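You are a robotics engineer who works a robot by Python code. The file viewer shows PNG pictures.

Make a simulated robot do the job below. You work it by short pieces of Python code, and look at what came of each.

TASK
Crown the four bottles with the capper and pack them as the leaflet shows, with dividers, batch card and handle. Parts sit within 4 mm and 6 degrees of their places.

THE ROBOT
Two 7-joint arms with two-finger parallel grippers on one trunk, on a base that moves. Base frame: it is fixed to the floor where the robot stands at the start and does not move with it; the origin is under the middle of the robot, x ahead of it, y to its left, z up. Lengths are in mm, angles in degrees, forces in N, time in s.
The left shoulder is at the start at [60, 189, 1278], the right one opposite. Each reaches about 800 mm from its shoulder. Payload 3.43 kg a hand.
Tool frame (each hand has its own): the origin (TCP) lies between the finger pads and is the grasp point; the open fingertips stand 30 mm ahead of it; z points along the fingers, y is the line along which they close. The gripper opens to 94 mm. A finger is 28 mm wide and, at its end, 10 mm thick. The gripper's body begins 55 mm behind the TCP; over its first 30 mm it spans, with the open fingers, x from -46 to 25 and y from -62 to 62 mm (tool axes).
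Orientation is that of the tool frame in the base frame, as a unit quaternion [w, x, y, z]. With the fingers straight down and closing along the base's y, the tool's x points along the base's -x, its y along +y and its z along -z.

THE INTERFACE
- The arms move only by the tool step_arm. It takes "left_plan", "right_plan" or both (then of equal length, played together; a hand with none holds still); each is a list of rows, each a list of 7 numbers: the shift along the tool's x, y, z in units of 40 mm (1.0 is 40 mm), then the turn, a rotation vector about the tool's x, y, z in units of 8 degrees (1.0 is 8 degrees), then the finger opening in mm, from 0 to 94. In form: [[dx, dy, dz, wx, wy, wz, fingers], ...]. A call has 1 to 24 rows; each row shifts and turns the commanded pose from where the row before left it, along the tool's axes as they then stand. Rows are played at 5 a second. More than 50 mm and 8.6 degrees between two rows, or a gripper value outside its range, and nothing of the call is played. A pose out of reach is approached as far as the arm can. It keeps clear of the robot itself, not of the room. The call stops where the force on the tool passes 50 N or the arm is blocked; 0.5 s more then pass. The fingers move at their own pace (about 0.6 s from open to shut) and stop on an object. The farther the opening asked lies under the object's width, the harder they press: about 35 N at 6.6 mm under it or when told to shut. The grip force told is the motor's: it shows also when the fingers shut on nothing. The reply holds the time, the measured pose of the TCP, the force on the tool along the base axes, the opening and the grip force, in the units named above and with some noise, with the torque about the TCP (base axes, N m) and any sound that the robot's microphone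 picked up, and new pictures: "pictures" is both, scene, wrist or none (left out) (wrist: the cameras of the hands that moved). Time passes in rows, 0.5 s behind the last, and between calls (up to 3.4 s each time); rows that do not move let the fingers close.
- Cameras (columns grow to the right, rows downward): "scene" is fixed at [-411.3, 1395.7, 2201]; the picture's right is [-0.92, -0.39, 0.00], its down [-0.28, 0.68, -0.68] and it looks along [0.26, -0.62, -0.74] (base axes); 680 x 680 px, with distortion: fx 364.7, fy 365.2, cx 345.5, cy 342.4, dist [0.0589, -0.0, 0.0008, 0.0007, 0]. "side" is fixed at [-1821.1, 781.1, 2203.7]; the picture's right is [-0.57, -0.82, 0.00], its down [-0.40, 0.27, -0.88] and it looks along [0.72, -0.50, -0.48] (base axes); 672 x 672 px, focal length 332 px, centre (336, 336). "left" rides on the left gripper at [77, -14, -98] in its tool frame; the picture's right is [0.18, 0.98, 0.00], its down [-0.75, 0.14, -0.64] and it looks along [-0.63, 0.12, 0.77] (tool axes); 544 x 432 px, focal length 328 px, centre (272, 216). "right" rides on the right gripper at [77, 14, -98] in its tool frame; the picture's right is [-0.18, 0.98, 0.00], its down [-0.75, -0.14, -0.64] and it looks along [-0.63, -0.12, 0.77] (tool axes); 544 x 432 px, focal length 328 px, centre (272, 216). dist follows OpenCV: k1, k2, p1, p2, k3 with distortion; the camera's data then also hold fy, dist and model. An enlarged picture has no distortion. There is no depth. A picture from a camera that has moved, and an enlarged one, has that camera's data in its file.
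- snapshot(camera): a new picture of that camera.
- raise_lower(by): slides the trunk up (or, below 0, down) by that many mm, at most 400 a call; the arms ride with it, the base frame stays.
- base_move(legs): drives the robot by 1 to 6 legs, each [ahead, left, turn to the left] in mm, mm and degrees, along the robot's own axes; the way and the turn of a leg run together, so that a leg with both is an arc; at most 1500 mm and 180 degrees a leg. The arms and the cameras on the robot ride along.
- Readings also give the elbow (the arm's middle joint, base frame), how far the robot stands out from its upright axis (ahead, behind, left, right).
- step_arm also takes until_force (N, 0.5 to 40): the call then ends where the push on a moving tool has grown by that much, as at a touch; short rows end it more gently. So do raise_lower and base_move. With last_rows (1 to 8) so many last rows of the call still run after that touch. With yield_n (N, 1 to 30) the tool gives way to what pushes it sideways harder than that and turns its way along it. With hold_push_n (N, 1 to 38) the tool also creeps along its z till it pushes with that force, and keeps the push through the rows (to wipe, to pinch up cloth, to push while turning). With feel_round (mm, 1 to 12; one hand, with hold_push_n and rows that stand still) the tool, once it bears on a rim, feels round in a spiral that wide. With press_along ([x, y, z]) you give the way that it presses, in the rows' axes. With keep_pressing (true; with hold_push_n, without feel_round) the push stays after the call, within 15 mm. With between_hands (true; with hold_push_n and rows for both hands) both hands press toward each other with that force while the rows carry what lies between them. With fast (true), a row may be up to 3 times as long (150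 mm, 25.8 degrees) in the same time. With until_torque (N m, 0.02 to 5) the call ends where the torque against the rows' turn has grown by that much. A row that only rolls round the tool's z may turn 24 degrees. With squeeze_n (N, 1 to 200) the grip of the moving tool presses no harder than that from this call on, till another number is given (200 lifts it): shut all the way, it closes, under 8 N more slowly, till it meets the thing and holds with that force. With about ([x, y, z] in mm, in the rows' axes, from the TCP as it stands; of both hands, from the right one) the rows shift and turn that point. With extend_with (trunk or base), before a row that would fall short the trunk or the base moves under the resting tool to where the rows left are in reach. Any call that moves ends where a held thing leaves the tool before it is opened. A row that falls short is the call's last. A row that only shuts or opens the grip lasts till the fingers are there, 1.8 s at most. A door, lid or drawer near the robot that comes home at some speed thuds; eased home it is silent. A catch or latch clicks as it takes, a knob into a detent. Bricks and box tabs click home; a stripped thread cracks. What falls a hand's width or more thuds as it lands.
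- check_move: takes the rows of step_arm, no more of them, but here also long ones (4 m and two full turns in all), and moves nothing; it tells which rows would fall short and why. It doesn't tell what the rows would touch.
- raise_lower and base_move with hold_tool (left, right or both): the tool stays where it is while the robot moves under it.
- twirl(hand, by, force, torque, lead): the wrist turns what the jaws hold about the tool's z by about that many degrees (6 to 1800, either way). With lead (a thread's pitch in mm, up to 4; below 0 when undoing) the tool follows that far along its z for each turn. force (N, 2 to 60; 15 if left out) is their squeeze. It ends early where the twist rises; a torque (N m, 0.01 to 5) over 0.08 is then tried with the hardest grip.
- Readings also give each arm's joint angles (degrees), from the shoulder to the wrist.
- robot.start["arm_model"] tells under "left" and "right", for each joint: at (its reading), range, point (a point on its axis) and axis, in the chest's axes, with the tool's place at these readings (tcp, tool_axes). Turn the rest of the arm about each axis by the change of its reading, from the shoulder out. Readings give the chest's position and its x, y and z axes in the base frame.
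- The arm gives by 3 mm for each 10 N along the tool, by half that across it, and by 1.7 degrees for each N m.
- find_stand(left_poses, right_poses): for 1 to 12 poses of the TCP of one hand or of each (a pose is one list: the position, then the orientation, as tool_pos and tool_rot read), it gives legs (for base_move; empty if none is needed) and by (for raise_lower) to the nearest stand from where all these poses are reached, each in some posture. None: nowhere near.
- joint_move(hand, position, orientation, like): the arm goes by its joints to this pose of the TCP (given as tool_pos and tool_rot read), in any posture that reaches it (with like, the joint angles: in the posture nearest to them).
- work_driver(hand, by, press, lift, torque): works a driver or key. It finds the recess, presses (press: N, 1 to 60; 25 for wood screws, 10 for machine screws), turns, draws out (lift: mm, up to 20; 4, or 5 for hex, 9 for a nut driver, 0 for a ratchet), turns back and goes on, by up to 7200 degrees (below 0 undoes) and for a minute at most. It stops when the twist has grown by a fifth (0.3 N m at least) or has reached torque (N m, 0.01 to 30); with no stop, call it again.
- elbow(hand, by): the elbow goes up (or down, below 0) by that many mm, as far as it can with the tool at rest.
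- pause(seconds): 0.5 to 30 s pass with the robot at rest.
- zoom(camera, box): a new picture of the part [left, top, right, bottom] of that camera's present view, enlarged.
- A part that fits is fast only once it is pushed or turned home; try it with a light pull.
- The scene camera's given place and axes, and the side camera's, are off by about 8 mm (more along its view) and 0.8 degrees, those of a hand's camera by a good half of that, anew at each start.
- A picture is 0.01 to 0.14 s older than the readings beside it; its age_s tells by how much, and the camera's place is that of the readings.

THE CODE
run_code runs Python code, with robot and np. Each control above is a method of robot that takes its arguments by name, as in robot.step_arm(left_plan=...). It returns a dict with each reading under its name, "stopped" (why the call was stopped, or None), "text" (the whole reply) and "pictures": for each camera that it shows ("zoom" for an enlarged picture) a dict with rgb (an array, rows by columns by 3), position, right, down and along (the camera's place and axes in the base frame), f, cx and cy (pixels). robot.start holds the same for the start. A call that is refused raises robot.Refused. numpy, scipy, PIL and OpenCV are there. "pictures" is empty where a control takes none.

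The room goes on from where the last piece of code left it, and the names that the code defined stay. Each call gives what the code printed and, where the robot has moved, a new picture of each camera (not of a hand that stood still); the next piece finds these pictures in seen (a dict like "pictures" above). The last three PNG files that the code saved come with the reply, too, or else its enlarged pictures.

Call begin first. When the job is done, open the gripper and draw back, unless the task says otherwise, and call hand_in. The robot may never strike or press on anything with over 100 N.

Request:
begin()

```text
The code runs in /workdir/runs/start0.
time: 0.0
left_tool_pos: [379.0, 166.2, 1169.2]
left_tool_rot: [0.0, -0.001, 1.0, 0.0]
left_force: [-0.4, -0.1, -1.2]
left_torque: [-0.02, 0.0, -0.01]
left_gripper_width: 94.1
left_grasp_force: 0.0
left_joint angles: [-4.2, 8.8, 16.2, 116.3, 0.1, 38.7, 4.2]
left_elbow: [187.4, 179.6, 1563.2]
right_tool_pos: [317.9, -146.7, 1149.3]
right_tool_rot: [-0.002, 0.0, 1.0, -0.001]
right_force: [-0.4, -0.1, 0.0]
right_torque: [-0.01, 0.0, -0.01]
right_gripper_width: 94.1
right_grasp_force: 0.2
right_joint angles: [-9.6, 3.0, 18.0, 129.5, 0.0, 29.5, 9.6]
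right_elbow: [155.4, -170.2, 1571.3]
trunk travel left (down, up): [-850.0, 140.0]
robot x, y, heading: [1.9, -2.1, 0.1]
stands out: [426.0, 230.0, 259.0, 264.0]
chest position: [1.5, 1.8, 1278.4]
chest axes: [[1.0, 0.0, -0.001], [0.0, 1.0, -0.0001], [0.001, 0.0001, 1.0]]
at 0 s; pictures: scene, right, left, side
```

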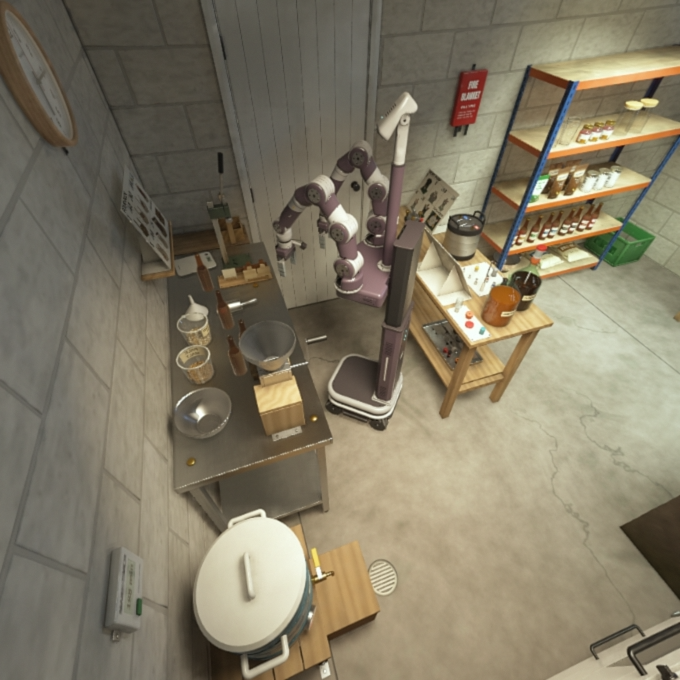

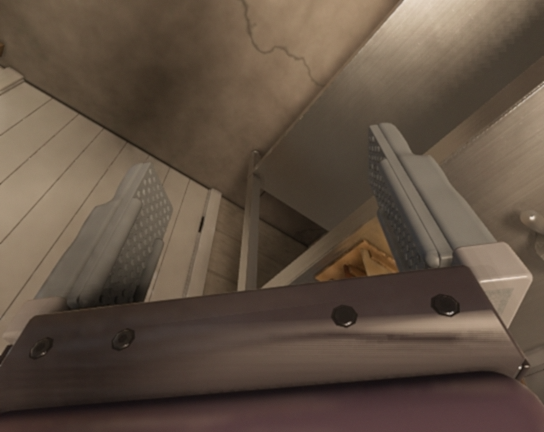

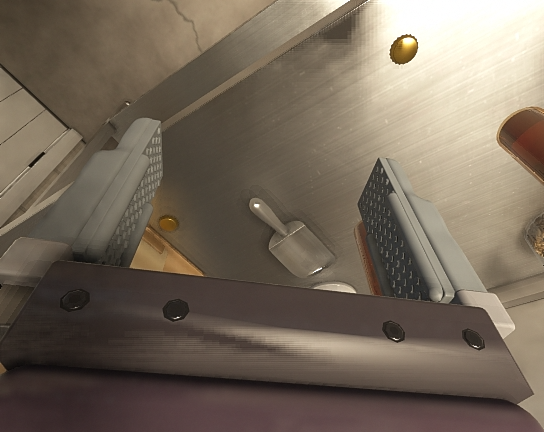

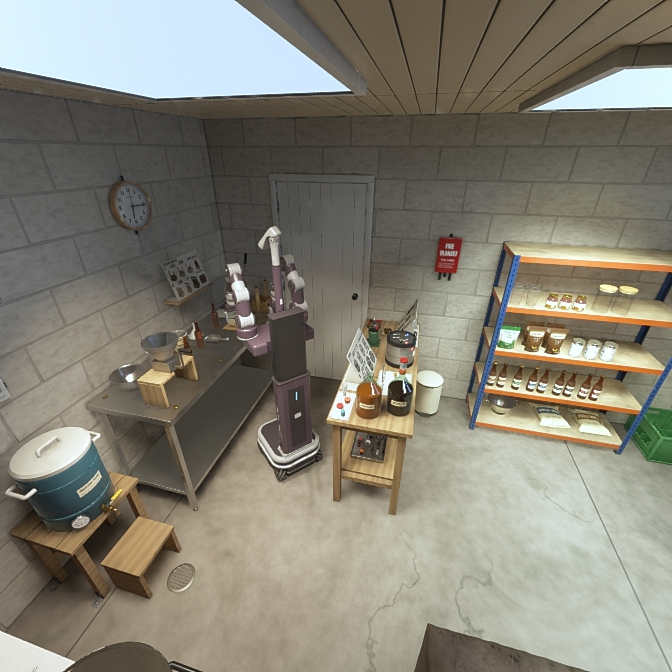

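```python
print(robot.start.keys())
print(robot.start['arm_model'])
r=robot.zoom(camera='scene',box=[110,150,290,330])
r=robot.zoom(camera='scene',box=[160,290,340,470])
r=robot.zoom(camera='side',box=[140,230,300,390])
print(r['text'])
```

```text
dict_keys(['stopped', 'text', 'time', 'left_tool_pos', 'left_tool_rot', 'left_force', 'left_torque', 'left_gripper_width', 'left_grasp_force', 'left_joint angles', 'left_elbow', 'right_tool_pos', 'right_tool_rot', 'right_force', 'right_torque', 'right_gripper_width', 'right_grasp_force', 'right_joint angles', 'right_elbow', 'trunk travel left (down, up)', 'robot x, y, heading', 'stands out', 'chest position', 'chest axes', 'pictures', 'arm_model'])
{'left': {'at': [-4.23, 8.82, 16.22, 116.26, 0.05, 38.66, 4.17], 'range': [[-129.0, 129.0], [-18.0, 155.0], [-26.0, 95.0], [2.0, 147.0], [-164.0, 164.0], [-115.0, 55.0], [-172.0, 172.0]], 'point': [[58.8, 188.8, -99.5], [58.7, 188.8, 0.5], [82.8, 187.0, 157.4], [181.1, 179.7, 286.6], [262.1, 173.7, 240.8], [376.9, 165.2, 97.4], [377.0, 165.2, 27.4]], 'axis': [[-0.001, -0.0001, 1.0], [0.0737, 0.9973, 0.0001], [0.0737, 0.9973, 0.0001], [0.0737, 0.9973, 0.0001], [-0.6243, 0.046, 0.7798], [0.073, 0.9973, -0.0004], [-0.0017, 0.0006, 1.0]], 'slides': [False, False, False, False, False, False, False], 'tcp': [377.2, 165.1, -107.6], 'tool_axes': [[-1.0, 0.0002, -0.0017], [0.0002, 1.0, -0.0006], [0.0017, -0.0006, -1.0]]}, 'right': {'at': [-9.59, 3.04, 17.97, 129.49, -0.01, 29.5, 9.59], 'range': [[-129.0, 129.0], [-18.0, 155.0], [-26.0, 95.0], [2.0, 147.0], [-164.0, 164.0], [-115.0, 55.0], [-172.0, 172.0]], 'point': [[58.8, -188.9, -99.5], [58.7, -188.9, 0.5], [66.8, -187.5, 159.0], [154.8, -172.7, 294.9], [226.6, -160.5, 236.7], [316.1, -145.4, 76.7], [316.1, -145.4, 6.7]], 'axis': [[0.001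, 0.0001, -1.0], [-0.1665, 0.986, -0.0001], [-0.1665, 0.986, -0.0001], [-0.1665, 0.986, -0.0001], [0.4864, 0.082, -0.8699], [-0.1666, 0.986, -0.0002], [0.0009, 0.0, -1.0]], 'slides': [False, False, False, False, False, False, False], 'tcp': [316.2, -145.4, -128.3], 'tool_axes': [[-1.0, 0.0, -0.0009], [0.0, 1.0, 0.0], [0.0009, 0.0, -1.0]]}}
4.20 times; it has an f, cx and cy of its own
at 0 s; pictures: 002_zoom.png, 003_zoom.png, 004_zoom.png
```

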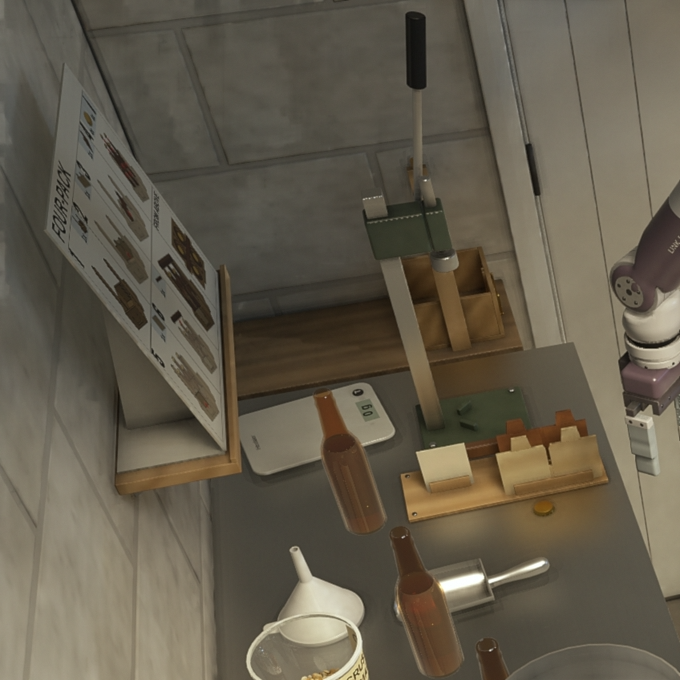

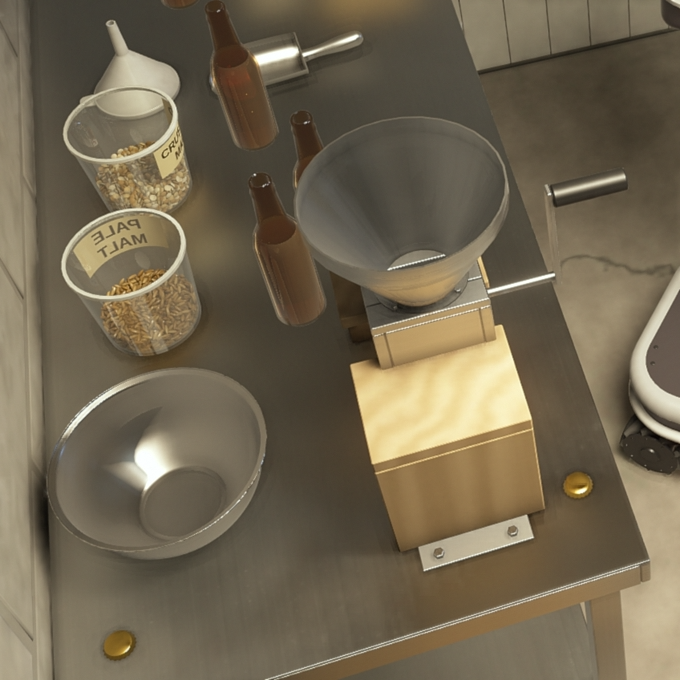

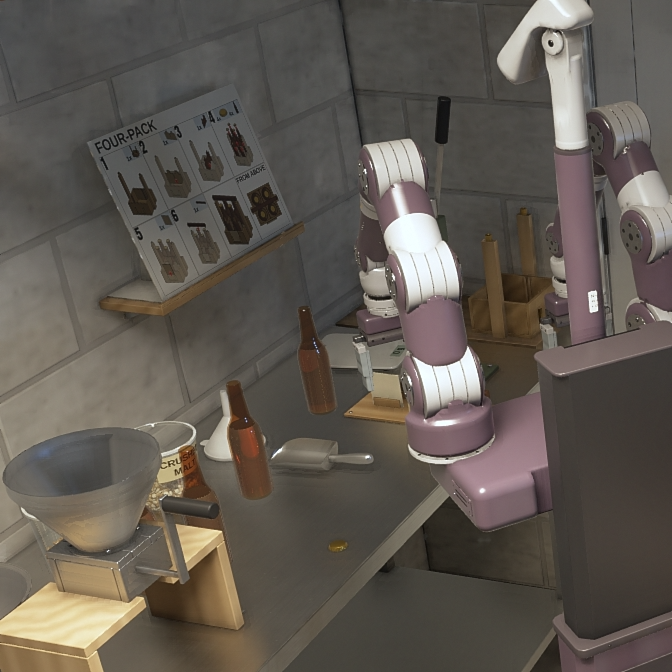

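```python
r=robot.zoom(camera='side',box=[155,245,219,309])
print(r['pictures']['zoom'].keys())
r=robot.zoom(camera='scene',box=[390,160,560,330])
r=robot.zoom(camera='side',box=[320,290,450,420])
```

```text
dict_keys(['position', 'right', 'down', 'along', 'f', 'cx', 'cy', 'age_s', 'rgb'])
at 0 s; pictures: 005_zoom.png, 006_zoom.png, 007_zoom.png
```

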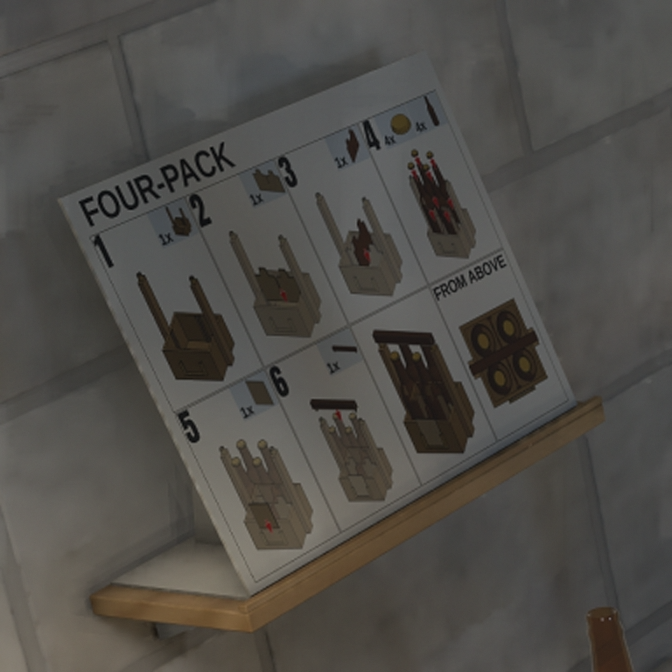

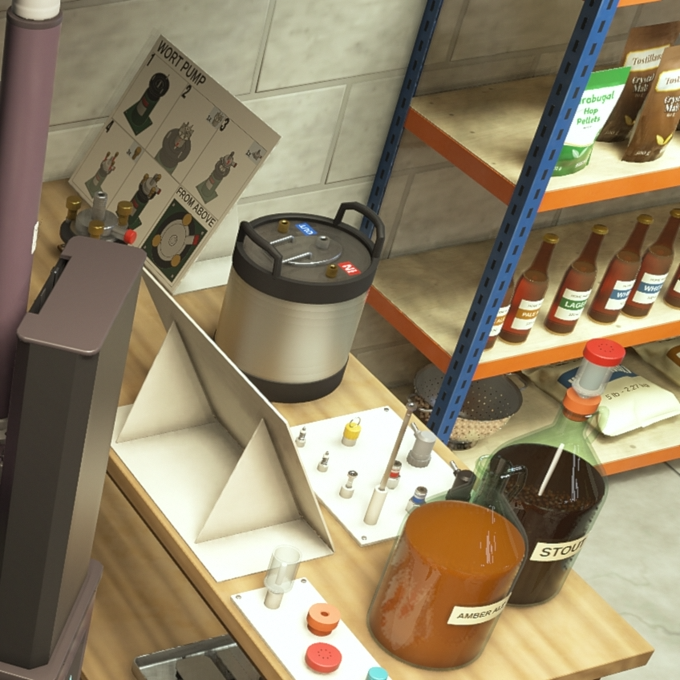

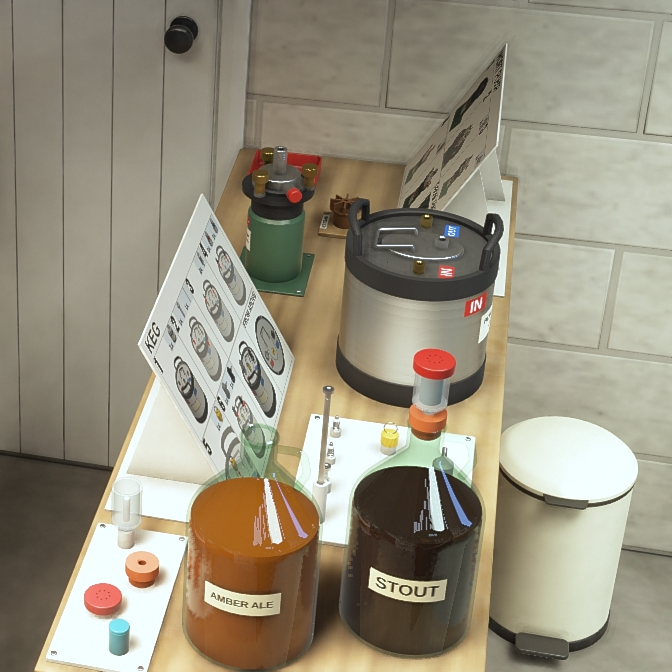

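```python
import numpy as np, cv2
from PIL import Image, ImageDraw
from scipy.spatial.transform import Rotation as Rot
np.set_printoptions(precision=2,suppress=True,linewidth=160)
def ray(p,u,v):
    x=(u-p['cx'])/p['f']; y=(v-p['cy'])/p.get('fy',p['f'])
    if p.get('dist') is not None:
        q=cv2.undistortPoints(np.array([[[x,y]]],float),np.eye(3),np.array(p['dist'],float))[0,0]; x,y=q
    d=np.array(p['right'])*x+np.array(p['down'])*y+np.array(p['along'])
    return np.array(p['position'],float),d/np.linalg.norm(d)
def hit(p,u,v,z):
    o,d=ray(p,u,v); return o+d*(z-o[2])/d[2]
def tri(*obs):
    A=np.zeros((3,3));b=np.zeros(3);rs=[]
    for p,u,v in obs:
        o,d=ray(p,u,v);M=np.eye(3)-np.outer(d,d);A+=M;b+=M@o;rs.append((o,M))
    X=np.linalg.solve(A,b)
    return X,np.array([np.linalg.norm(M@(X-o)) for o,M in rs])
def proj(p,X):
    d=np.array(X,float)-np.array(p['position'])
    z=d@np.array(p['along']);x=d@np.array(p['right'])/z;y=d@np.array(p['down'])/z
    if p.get('dist') is not None:
        k1,k2,p1,p2,k3=p['dist'];r2=x*x+y*y;s=1+k1*r2+k2*r2*r2+k3*r2**3
        x,y=x*s+2*p1*x*y+p2*(r2+2*x*x),y*s+p1*(r2+2*y*y)+2*p2*x*y
    return np.array([p['cx']+p['f']*x,p['cy']+p.get('fy',p['f'])*y])
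def Z(cam,box):
    return robot.zoom(camera=cam,box=[int(b) for b in box])['pictures']['zoom']
for k,v in robot.start['pictures'].items(): print(k,{a:b for a,b in v.items() if a!='rgb'})
s1=Z('scene',[110,150,290,330]); s2=Z('scene',[160,290,340,470]); d1=Z('side',[140,230,300,390])
print('lever top',tri((s1,415,15),(d1,443,99)))
print('bottle1 top',tri((s1,322,393),(d1,304,309)))
print('bottle2 top',tri((s1,399,532),(d1,234,383)))
print('scoop end',tri((s1,548,565),(d1,372,459)))
print('funnel top',tri((s1,295,549),(d1,223,392)))
print('leaflet TL',tri((s1,45,231),(d1,87,141)))
print('leaflet TR',tri((s1,65,65),(d1,233,85)))
print('leaflet BL',tri((s1,224,449),(d1,163,301)))
print('crank end',tri((s2,625,180),(d1,216,511)))
print('rack corner',tri((s1,408,521),(d1,345,414)))
```

```text
scene {'position': array([-411.3, 1395.7, 2201. ]), 'right': array([-0.92, -0.39,  0.  ]), 'down': array([-0.28,  0.68, -0.68]), 'along': array([ 0.26, -0.62, -0.74]), 'f': 364.7, 'cx': 345.5, 'cy': 342.4, 'fy': 365.2, 'dist': array([ 0.06, -0.  ,  0.  ,  0.  ,  0.  ]), 'model': 'radial', 'age_s': 0.052}
right {'position': array([ 241. , -132.3, 1246.5]), 'right': array([ 0.18,  0.98, -0.  ]), 'down': array([ 0.76, -0.14,  0.64]), 'along': array([ 0.63, -0.12, -0.77]), 'f': 328.3, 'cx': 272.0, 'cy': 216.0, 'age_s': 0.029}
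left {'position': array([ 301. ,  151. , 1266.6]), 'right': array([-0.18,  0.98, -0.  ]), 'down': array([0.75, 0.14, 0.64]), 'along': array([ 0.63,  0.12, -0.77]), 'f': 328.3, 'cx': 272.0, 'cy': 216.0, 'age_s': 0.028}
side {'position': array([-1821.1,   781.1,  2203.7]), 'right': array([-0.57, -0.82,  0.  ]), 'down': array([-0.4 ,  0.27, -0.88]), 'along': array([ 0.72, -0.5 , -0.48]), 'f': 332.4, 'cx': 336.0, 'cy': 336.0, 'age_s': 0.069}
lever top (array([ 937.08, -179.  , 1461.99]), array([4.86, 4.86]))
bottle1 top (array([ 966.95,  159.95, 1071.64]), array([3.61, 3.61]))
bottle2 top (array([ 683.15,  370.55, 1074.22]), array([1.72, 1.72]))
scoop end (array([639.96, 161.01, 867.97]), array([1.77, 1.77]))
funnel top (array([894.14, 358.93, 966.96]), array([3.18, 3.18]))
leaflet TL (array([ 912.15,  483.71, 1486.94]), array([0.4, 0.4]))
leaflet TR (array([1202.65,  161.29, 1482.83]), array([4.11, 4.11]))
leaflet BL (array([ 853.97,  431.64, 1192.37]), array([2.51, 2.51]))
crank end (array([  28.28,  538.44, 1186.71]), array([0.31, 0.31]))
rack corner (array([912.91, 131.17, 841.25]), array([1.79, 1.79]))
at 0 s; pictures: 008_zoom.png, 009_zoom.png, 010_zoom.png
```

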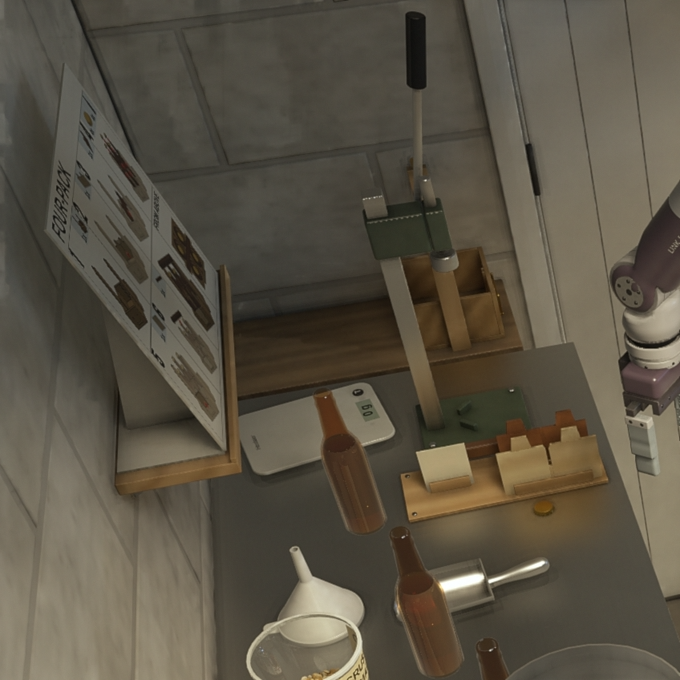

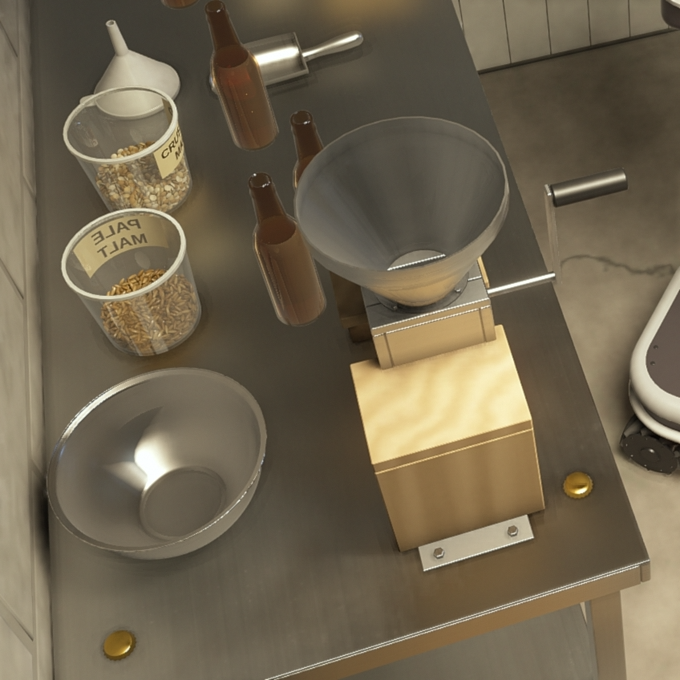

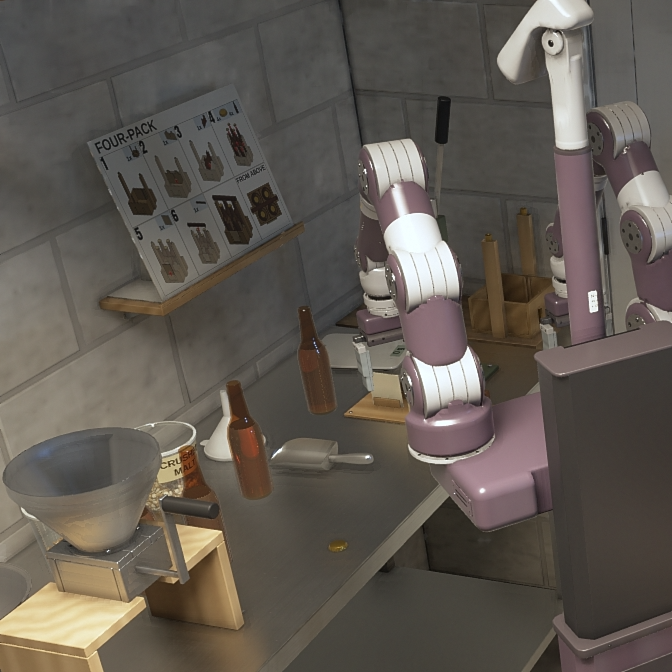

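```python
def projN(p,X):
    d=X-np.array(p['position'])
    z=d@np.array(p['along']);x=d@np.array(p['right'])/z;y=d@np.array(p['down'])/z
    if p.get('dist') is not None:
        k1,k2,p1,p2,k3=p['dist'];r2=x*x+y*y;s=1+k1*r2+k2*r2*r2+k3*r2**3
        x,y=x*s+2*p1*x*y+p2*(r2+2*x*x),y*s+p1*(r2+2*y*y)+2*p2*x*y
    u=p['cx']+p['f']*x; v=p['cy']+p.get('fy',p['f'])*y
    u=np.where(z>0,u,-1e4)
    return u,v
for nm,pp in [('table near corner',(s2,650,561)),('table far corner',(s1,573,343)),('table back-left',(s2,55,670)),('edge',(s1,215,600)),('cap A',(s2,577,485)),('capB',(s2,119,644)),('capC',(s1,543,507)),('capD',(d1,338,546))]:
    print(nm,hit(*pp,845))
L0=robot.start['pictures']['left']
print(tri((L0,404,49),(d1,338,546)))
print(tri((L0,169,223),(s1,543,507)))
print(hit(s2,650,561,845)-hit(s1,573,343,845))
```

```text
table near corner [-84.24 749.48 845.  ]
table far corner [ 939.54 -390.49  845.  ]
table back-left [ 421.77 1093.05  845.  ]
edge [1059.35  388.13  845.  ]
cap A [ 28.99 696.06 845.  ]
capB [ 379.92 1045.52  845.  ]
capC [739.9   23.74 845.  ]
capD [401.16 307.6  845.  ]
(array([364.43, 313.89, 866.35]), array([1.7, 1.7]))
(array([712.06,  43.44, 851.16]), array([17.32, 17.32]))
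[-1023.78  1139.97     0.  ]
at 0 s; pictures: none, as the robot has not moved
```

```python
TH=np.radians(42.0)
RW=Rot.from_euler('z',TH).as_matrix()   # room -> base
def toR(X): return RW.T@np.array(X,float)
def toB(X): return RW@np.array(X,float)
S0=robot.start['pictures']['scene']; D0=robot.start['pictures']['side']
def T(*o):
    X,e=tri(*o); return toR(X),e
s3=Z('scene',[390,160,560,330]); s4=Z('scene',[300,270,560,450]); d3=Z('side',[230,330,450,530])
for nm,X in dict(lever=[937,-179,1462],b1=[967,160,1072],b2=[683,370,1074],scoop=[640,161,868],funnel=[894,359,967],lTL=[912,484,1487],lTR=[1203,161,1483],lBL=[854,432,1192],crank=[28,538,1187],rack=[913,131,841]).items(): print(nm,toR(X))
print('wood corner',T((S0,552,323),(D0,413,433)))
print('wood corner2',T((S0,469,345),(D0,327,421)))
print('post1',T((s1,440,272),(d1,488,235)))
for nm,pp in [('b3',(s2,302,116)),('b4',(s2,260,180))]: print(nm,toR(hit(*pp,1075)))
for nm,pp in [('door bottom',(S0,290,309)),('door bottom2',(S0,335,299)),('door bottom3',(D0,345,381))]: print(nm,toR(hit(*pp,0)))
```

```text
lever [ 576.55 -760.   1462.  ]
b1 [ 825.68 -528.15 1072.  ]
b2 [ 755.15 -182.05 1074.  ]
scoop [ 583.34 -308.6   868.  ]
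funnel [ 904.59 -331.41  967.  ]
lTL [1001.61 -250.57 1487.  ]
lTR [1001.73 -685.32 1483.  ]
lBL [ 923.71 -250.4  1192.  ]
crank [ 380.8   381.08 1187.  ]
rack [ 766.15 -513.56  841.  ]
wood corner (array([-933.56,  298.38,  765.08]), array([1.33, 1.33]))
wood corner2 (array([-415.94,  300.61,  759.38]), array([8.36, 8.36]))
post1 (array([ 618.92, -921.55, 1062.33]), array([42.47, 42.47]))
b3 [ 679.8    55.47 1075.  ]
b4 [ 739.23  143.8  1075.  ]
door bottom [  295.14 -1150.65     0.  ]
door bottom2 [ -127.7  -1148.18     0.  ]
door bottom3 [ -229.73 -1121.63     0.  ]
at 0 s; pictures: 011_zoom.png, 012_zoom.png, 013_zoom.png
```

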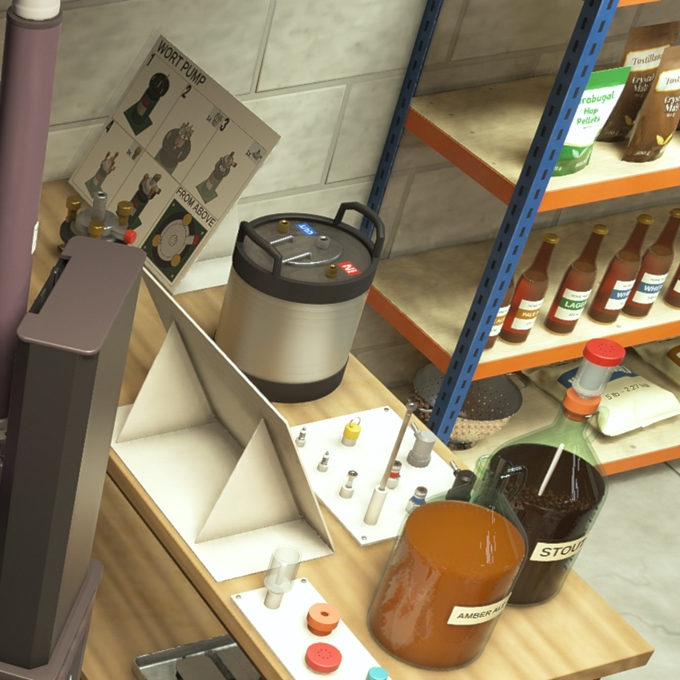

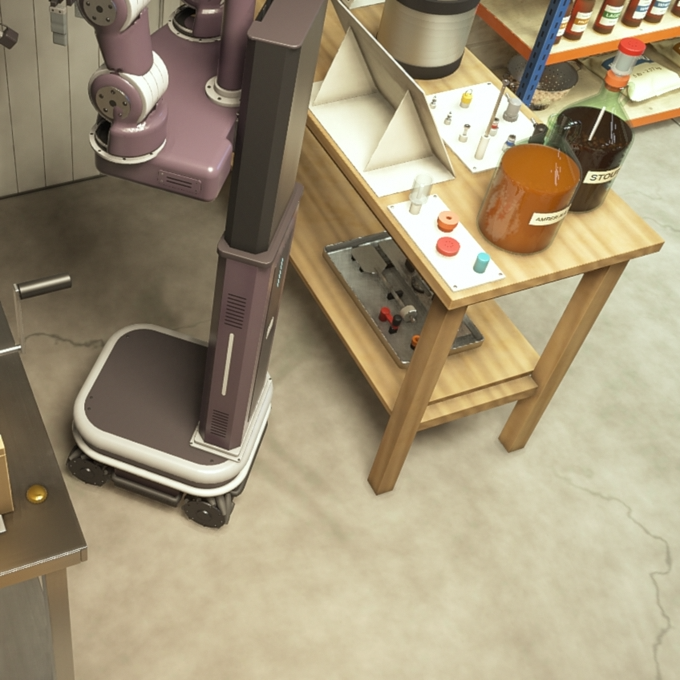

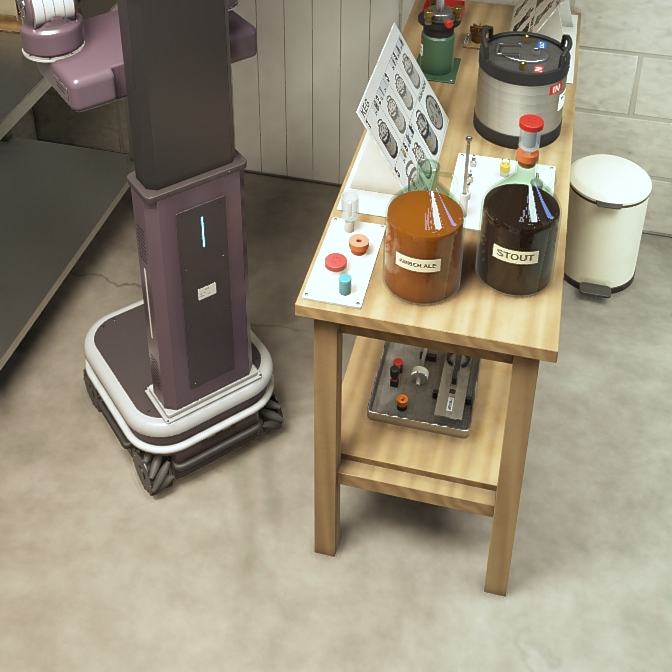

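```python
ST={'r':robot.start}
GRIP={'left':94.,'right':94.}
def upd(r):
    if 'left_tool_pos' in r or 'right_tool_pos' in r:
        d=dict(ST['r']); d.update(r); ST['r']=d
    return r
def q2R(q): return Rot.from_quat([q[1],q[2],q[3],q[0]]).as_matrix()
def R2q(R):
    q=Rot.from_matrix(R).as_quat(); return [float(q[3]),float(q[0]),float(q[1]),float(q[2])]
def pose(h):
    r=ST['r']; return toR(r[h+'_tool_pos']),RW.T@q2R(r[h+'_tool_rot'])
def force(h): return toR(ST['r'][h+'_force'])
def ori(yaw=0,pitch=90,roll=0):
    # tool z heads along yaw (room), pitched down by pitch; roll 0: camera below/behind, jaws level
    y,p=np.radians([yaw,pitch])
    z=np.array([np.cos(y)*np.cos(p),np.sin(y)*np.cos(p),-np.sin(p)])
    yy=np.array([-np.sin(y),np.cos(y),0]); x=np.cross(yy,z)
    return np.c_[x,yy,z]@Rot.from_euler('z',roll,degrees=True).as_matrix()
def mkrows(p0,R0,p1,R1,g,step=40,ang=7,n=None):
    rv=Rot.from_matrix(R0.T@R1).as_rotvec(); d=np.array(p1,float)-p0
    if n is None: n=max(1,int(np.ceil(max(np.linalg.norm(d)/step,np.degrees(np.linalg.norm(rv))/ang))))
    rows=[];R=R0.copy();dR=Rot.from_rotvec(rv/n).as_matrix()
    for i in range(n):
        rows.append([float(v) for v in list(R.T@d/n/40)+list(np.degrees(rv/n)/8)+[g]]);R=R@dR
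    return rows
def show(h=None):
    r=ST['r']
    for k in ([h] if h else ['left','right']):
        p,R=pose(k)
        print(k,'p',p.round(1),'z',R[:,2].round(3),'y',R[:,1].round(3),'F',force(k).round(1),'w',r[k+'_gripper_width'],'gf',r[k+'_grasp_force'],'J',np.round(r[k+'_joint angles']).astype(int).tolist())
def base():
    r=ST['r'];x,y,h=r['robot x, y, heading'];print('base',toR([x,y,0])[:2],h-42,'chest z',r['chest position'][2],'trunk',r['trunk travel left (down, up)'],'t',r['time'])
def notes(r):
    keys=set(r.keys())
    ex=[l for l in r['text'].split('\n') if not any(l.startswith(k) for k in ['time','left_','right_','trunk travel','robot x','stands out','chest '])]
    ex=[l for l in ex if l.strip()]
    if ex or r['stopped']: print('  >>',r['stopped'],'|',' / '.join(ex))
def play(h,rows,**kw):
    r=None
    for i in range(0,len(rows),24):
        r=upd(robot.step_arm(**{h+'_plan':rows[i:i+24]},**kw)); notes(r)
        if r['stopped']: break
    return r
def chk(h,p=None,R=None):
    p0,R0=pose(h); p=p0 if p is None else p; R=R0 if R is None else R
    rows=mkrows(p0,R0,p,R,GRIP[h],n=8)
    r=robot.check_move(**{h+'_plan':rows}); return r
def go(h,p=None,R=None,g=None,step=40,ang=7,fix=True,**kw):
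    p0,R0=pose(h); p=p0 if p is None else np.array(p,float); R=R0 if R is None else R
    if g is not None: GRIP[h]=float(g)
    r=play(h,mkrows(p0,R0,p,R,GRIP[h],step,ang),**kw)
    if fix and not r['stopped']:
        p0,R0=pose(h); e=np.linalg.norm(p0-p); a=np.degrees(Rot.from_matrix(R0.T@R).magnitude())
        if e>6 or a>3: print('  !! short by',(p-p0).round(1),round(a,1))
        elif e>0.9 or a>0.5: r=play(h,mkrows(p0,R0,p,R,GRIP[h],step,ang),**kw)
    return r
def rel(h,d,step=40,g=None,**kw):
    p0,R0=pose(h)
    if g is not None: GRIP[h]=float(g)
    return play(h,mkrows(p0,R0,p0+np.array(d,float),R0,GRIP[h],step),**kw)
def grip(h,g,n=3,**kw):
    GRIP[h]=float(g); return play(h,[[0,0,0,0,0,0,float(g)]]*n,**kw)
def drive(A,B,hd=0,**kw):
    x,y,h=ST['r']['robot x, y, heading']
    d=toB([A,B,0])[:2]-[x,y]; c,s=np.cos(np.radians(h)),np.sin(np.radians(h))
    loc=[c*d[0]+s*d[1],-s*d[0]+c*d[1]]; legs=[]
    if np.hypot(*loc)>3: legs.append([float(loc[0]),float(loc[1]),0])
    t=hd+42-h
    if abs(t)>0.7: legs.append([0,0,float(t)])
    if legs: r=upd(robot.base_move(legs=legs,**kw)); notes(r)
    base()
def snap(c): return robot.snapshot(camera=c)['pictures'][c]
def HR(p,u,v,z): return toR(hit(p,u,v,z))
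def PR(p,X): return proj(p,toB(X))
r=upd(robot.raise_lower(by=100)); notes(r); show(); base()
drive(0,-300,0); show()
```

```text
left p [ 392.8 -132.3 1267.3] z [-0.  0. -1.] y [0.67 0.74 0.  ] F [ 0.1 -0.6  0.4] w 94.1 gf 0.0 J [-4, 9, 16, 116, 0, 39, 4]
right p [ 139.1 -321.3 1247.8] z [-0.  0. -1.] y [ 0.67  0.74 -0.  ] F [ 0.5 -0.3  0.1] w 94.1 gf 0.1 J [-10, 3, 17, 130, 0, 30, 10]
base [ 0.01 -2.83] -41.9 chest z 1375.5 trunk [-950.0, 40.0] t 1.8
base [  -1.68 -297.62] 0.29999999999999716 chest z 1375.2 trunk [-947.0, 43.0] t 5.7
left p [ 380.  -132.5 1268.5] z [-0. -0. -1.] y [-0.  1. -0.] F [-0.4 -0.3  0.9] w 94.1 gf 0.1 J [-4, 8, 16, 116, 0, 39, 4]
right p [ 320.1 -441.  1248.1] z [-0. -0. -1.] y [-0.01  1.   -0.  ] F [-1.8 -0.1  0.3] w 94.1 gf 0.0 J [-10, 3, 17, 130, 0, 30, 10]
at 6 s; pictures: scene, right, left, side
```

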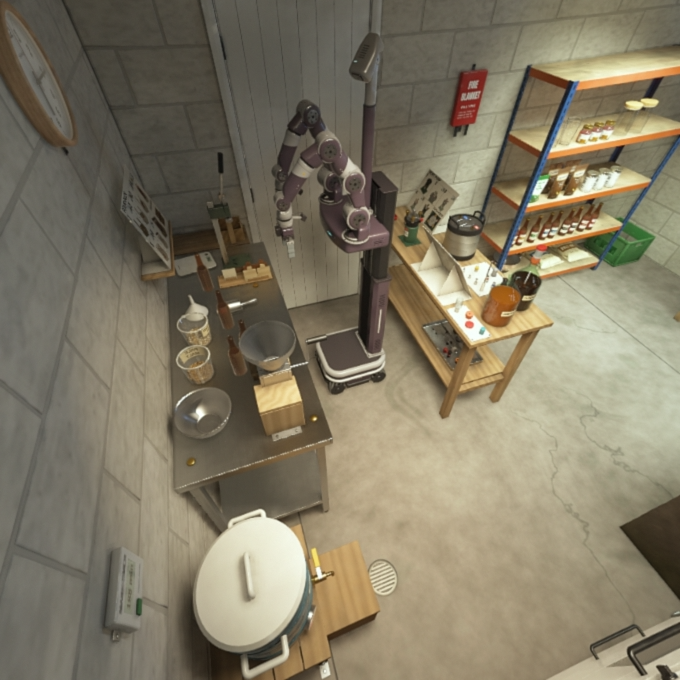

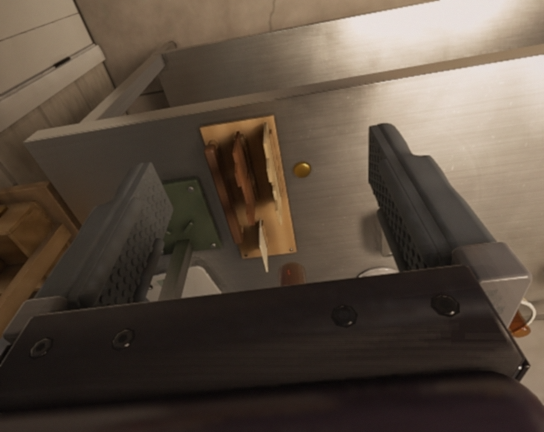

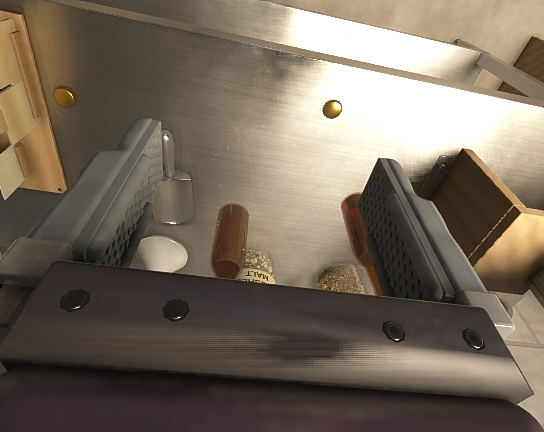

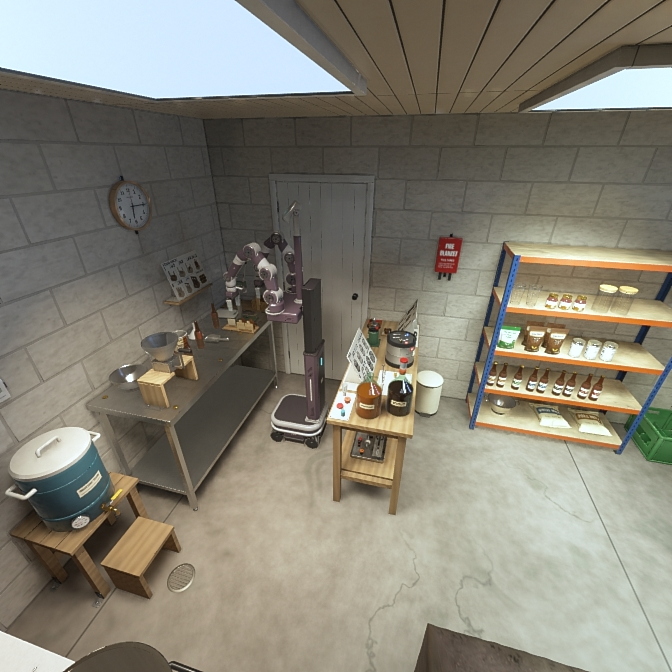

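```python
drive(60,-580,0)
r=chk('left',[640,-440,1400],ori(-7,35)); print(r['text'])
```

```text
base [  57.54 -580.51] -0.20000000000000284 chest z 1375.8 trunk [-947.0, 43.0] t 8.2
every row is in reach
at 8 s; pictures: scene, right, left, side
```

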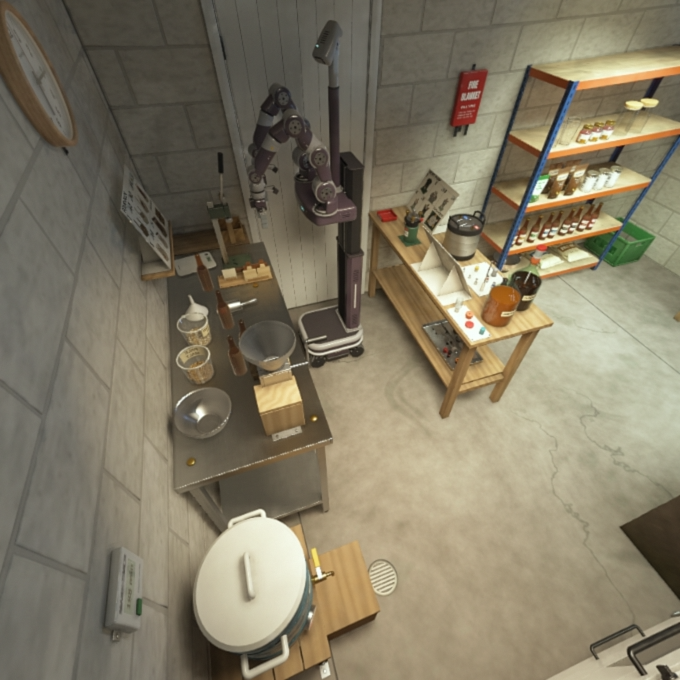

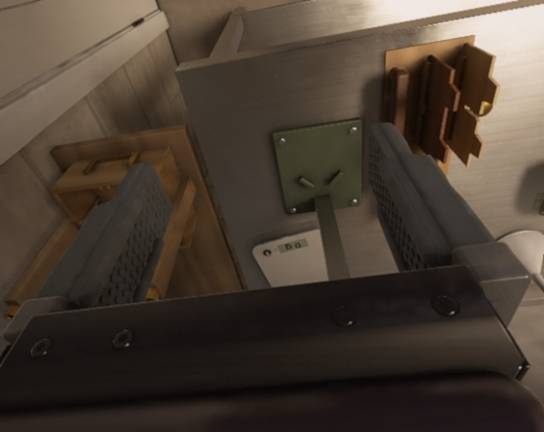

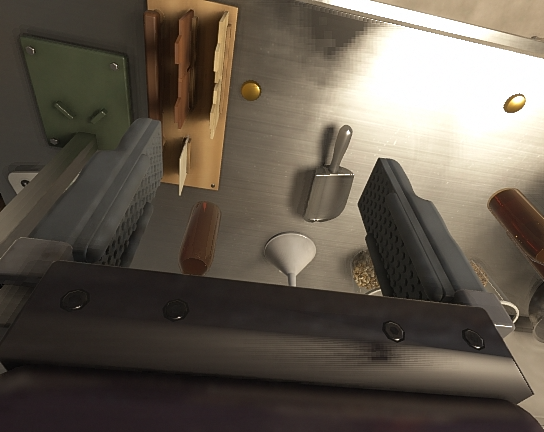

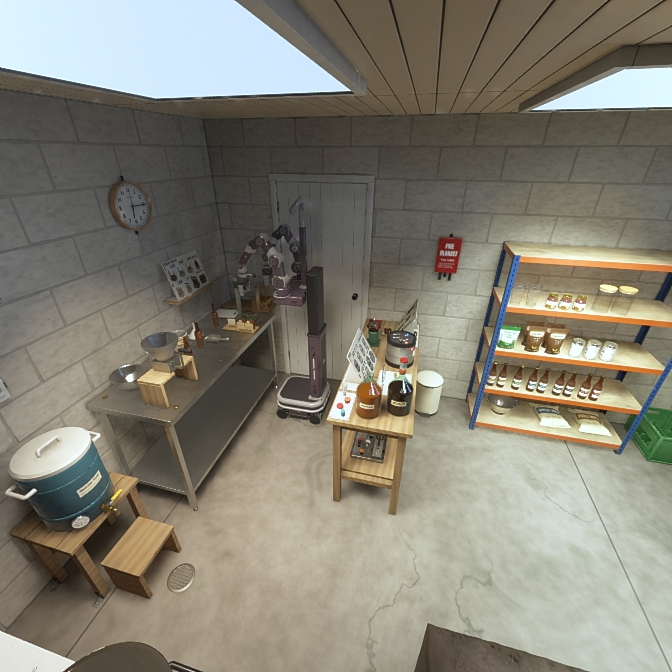

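```python
V={}
V['L1']=seen['left'];V['R1']=seen['right']
V['L1z']=Z('left',[100,0,280,200]); V['R1z']=Z('right',[20,80,240,300]); V['R1z2']=Z('right',[260,20,510,230])
go('left',[660,-440,1400],ori(-7,33)); show('left')
def save(p,name,rot=True,scale=1):
    im=p['rgb'] if isinstance(p,dict) else p
    im=np.array(im)
    if rot: im=im[::-1,::-1]
    I=Image.fromarray(np.ascontiguousarray(im).astype(np.uint8))
    if scale!=1: I=I.resize((int(I.width*scale),int(I.height*scale)),Image.LANCZOS)
    I.save(name)
```

```text
>> None | left joints allow a turn about the tool's z of: [160.0, -330.0]
  >> None | left joints allow a turn about the tool's z of: [160.0, -330.0]
left p [ 659.1 -440.2 1398.6] z [ 0.84 -0.11 -0.54] y [0.13 0.99 0.  ] F [-0.   0.6 -0.2] w 94.1 gf 0.1 J [-5, -10, 58, 71, 34, 4, -35]
at 12 s; pictures: scene, left, side, 020_zoom.png, 021_zoom.png, 022_zoom.png
```

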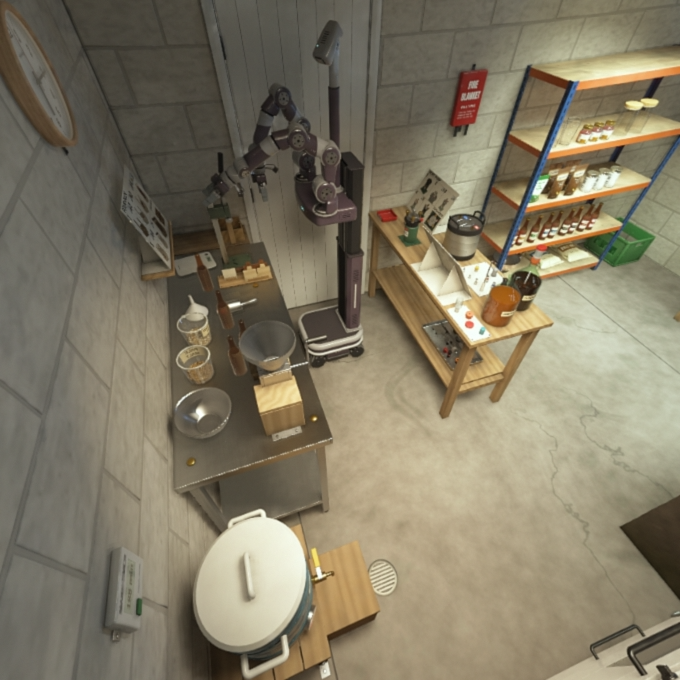

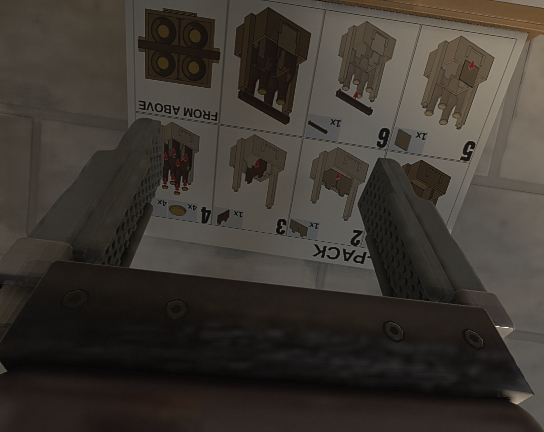

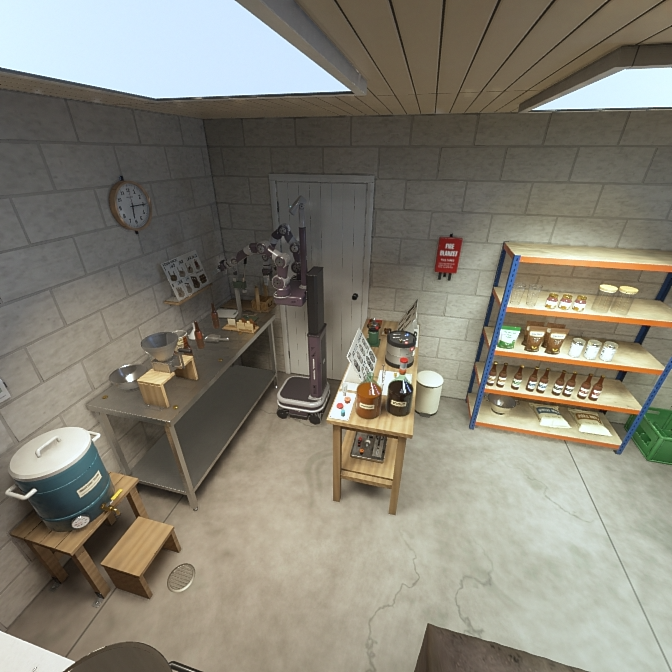

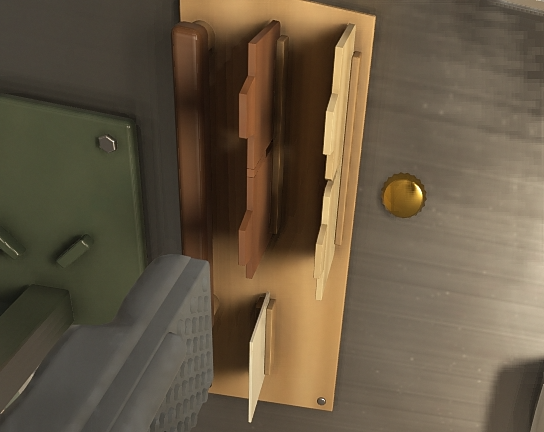

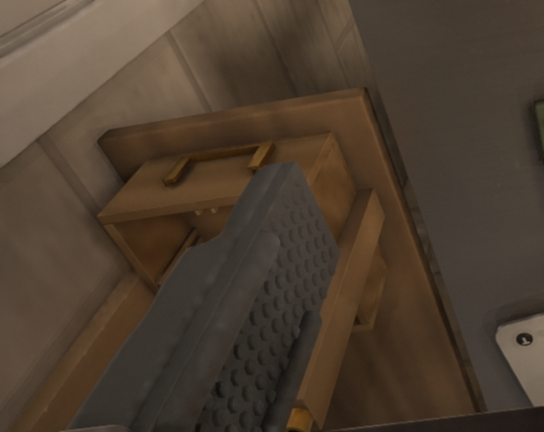

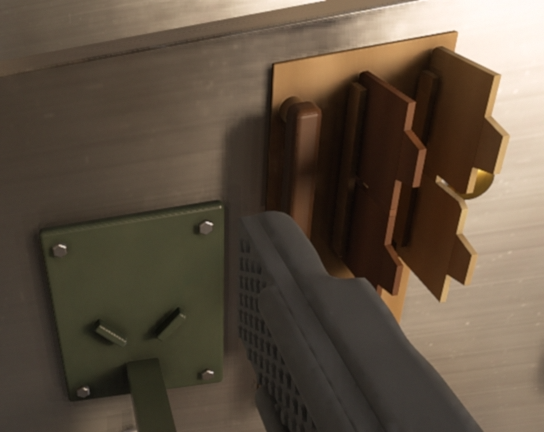

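```python
def bright(p,g=None):
    im=np.array(p['rgb'] if isinstance(p,dict) else p).astype(float)
    hi=np.percentile(im,99.5); return np.clip((im/hi)**(g or 0.8)*255,0,255).astype(np.uint8)
a=Z('left',[310,10,520,175]); b=Z('left',[125,0,335,165])
save(bright(a),'a.png',scale=1.8); save(bright(b),'b.png',scale=1.8)
go('left',[720,-440,1500],ori(-7,33))
c=snap('left')
c1=Z('left',[300,0,544,194]); c2=Z('left',[90,0,334,194])
save(np.hstack([bright(c2),bright(c1)]),'c.png',scale=1.5)
```

```text
>> None | left joints allow a turn about the tool's z of: [160.0, -180.0]
  >> None | left joints allow a turn about the tool's z of: [160.0, -180.0]
at 13 s; pictures: scene, left, side, a.png, b.png, c.png
```

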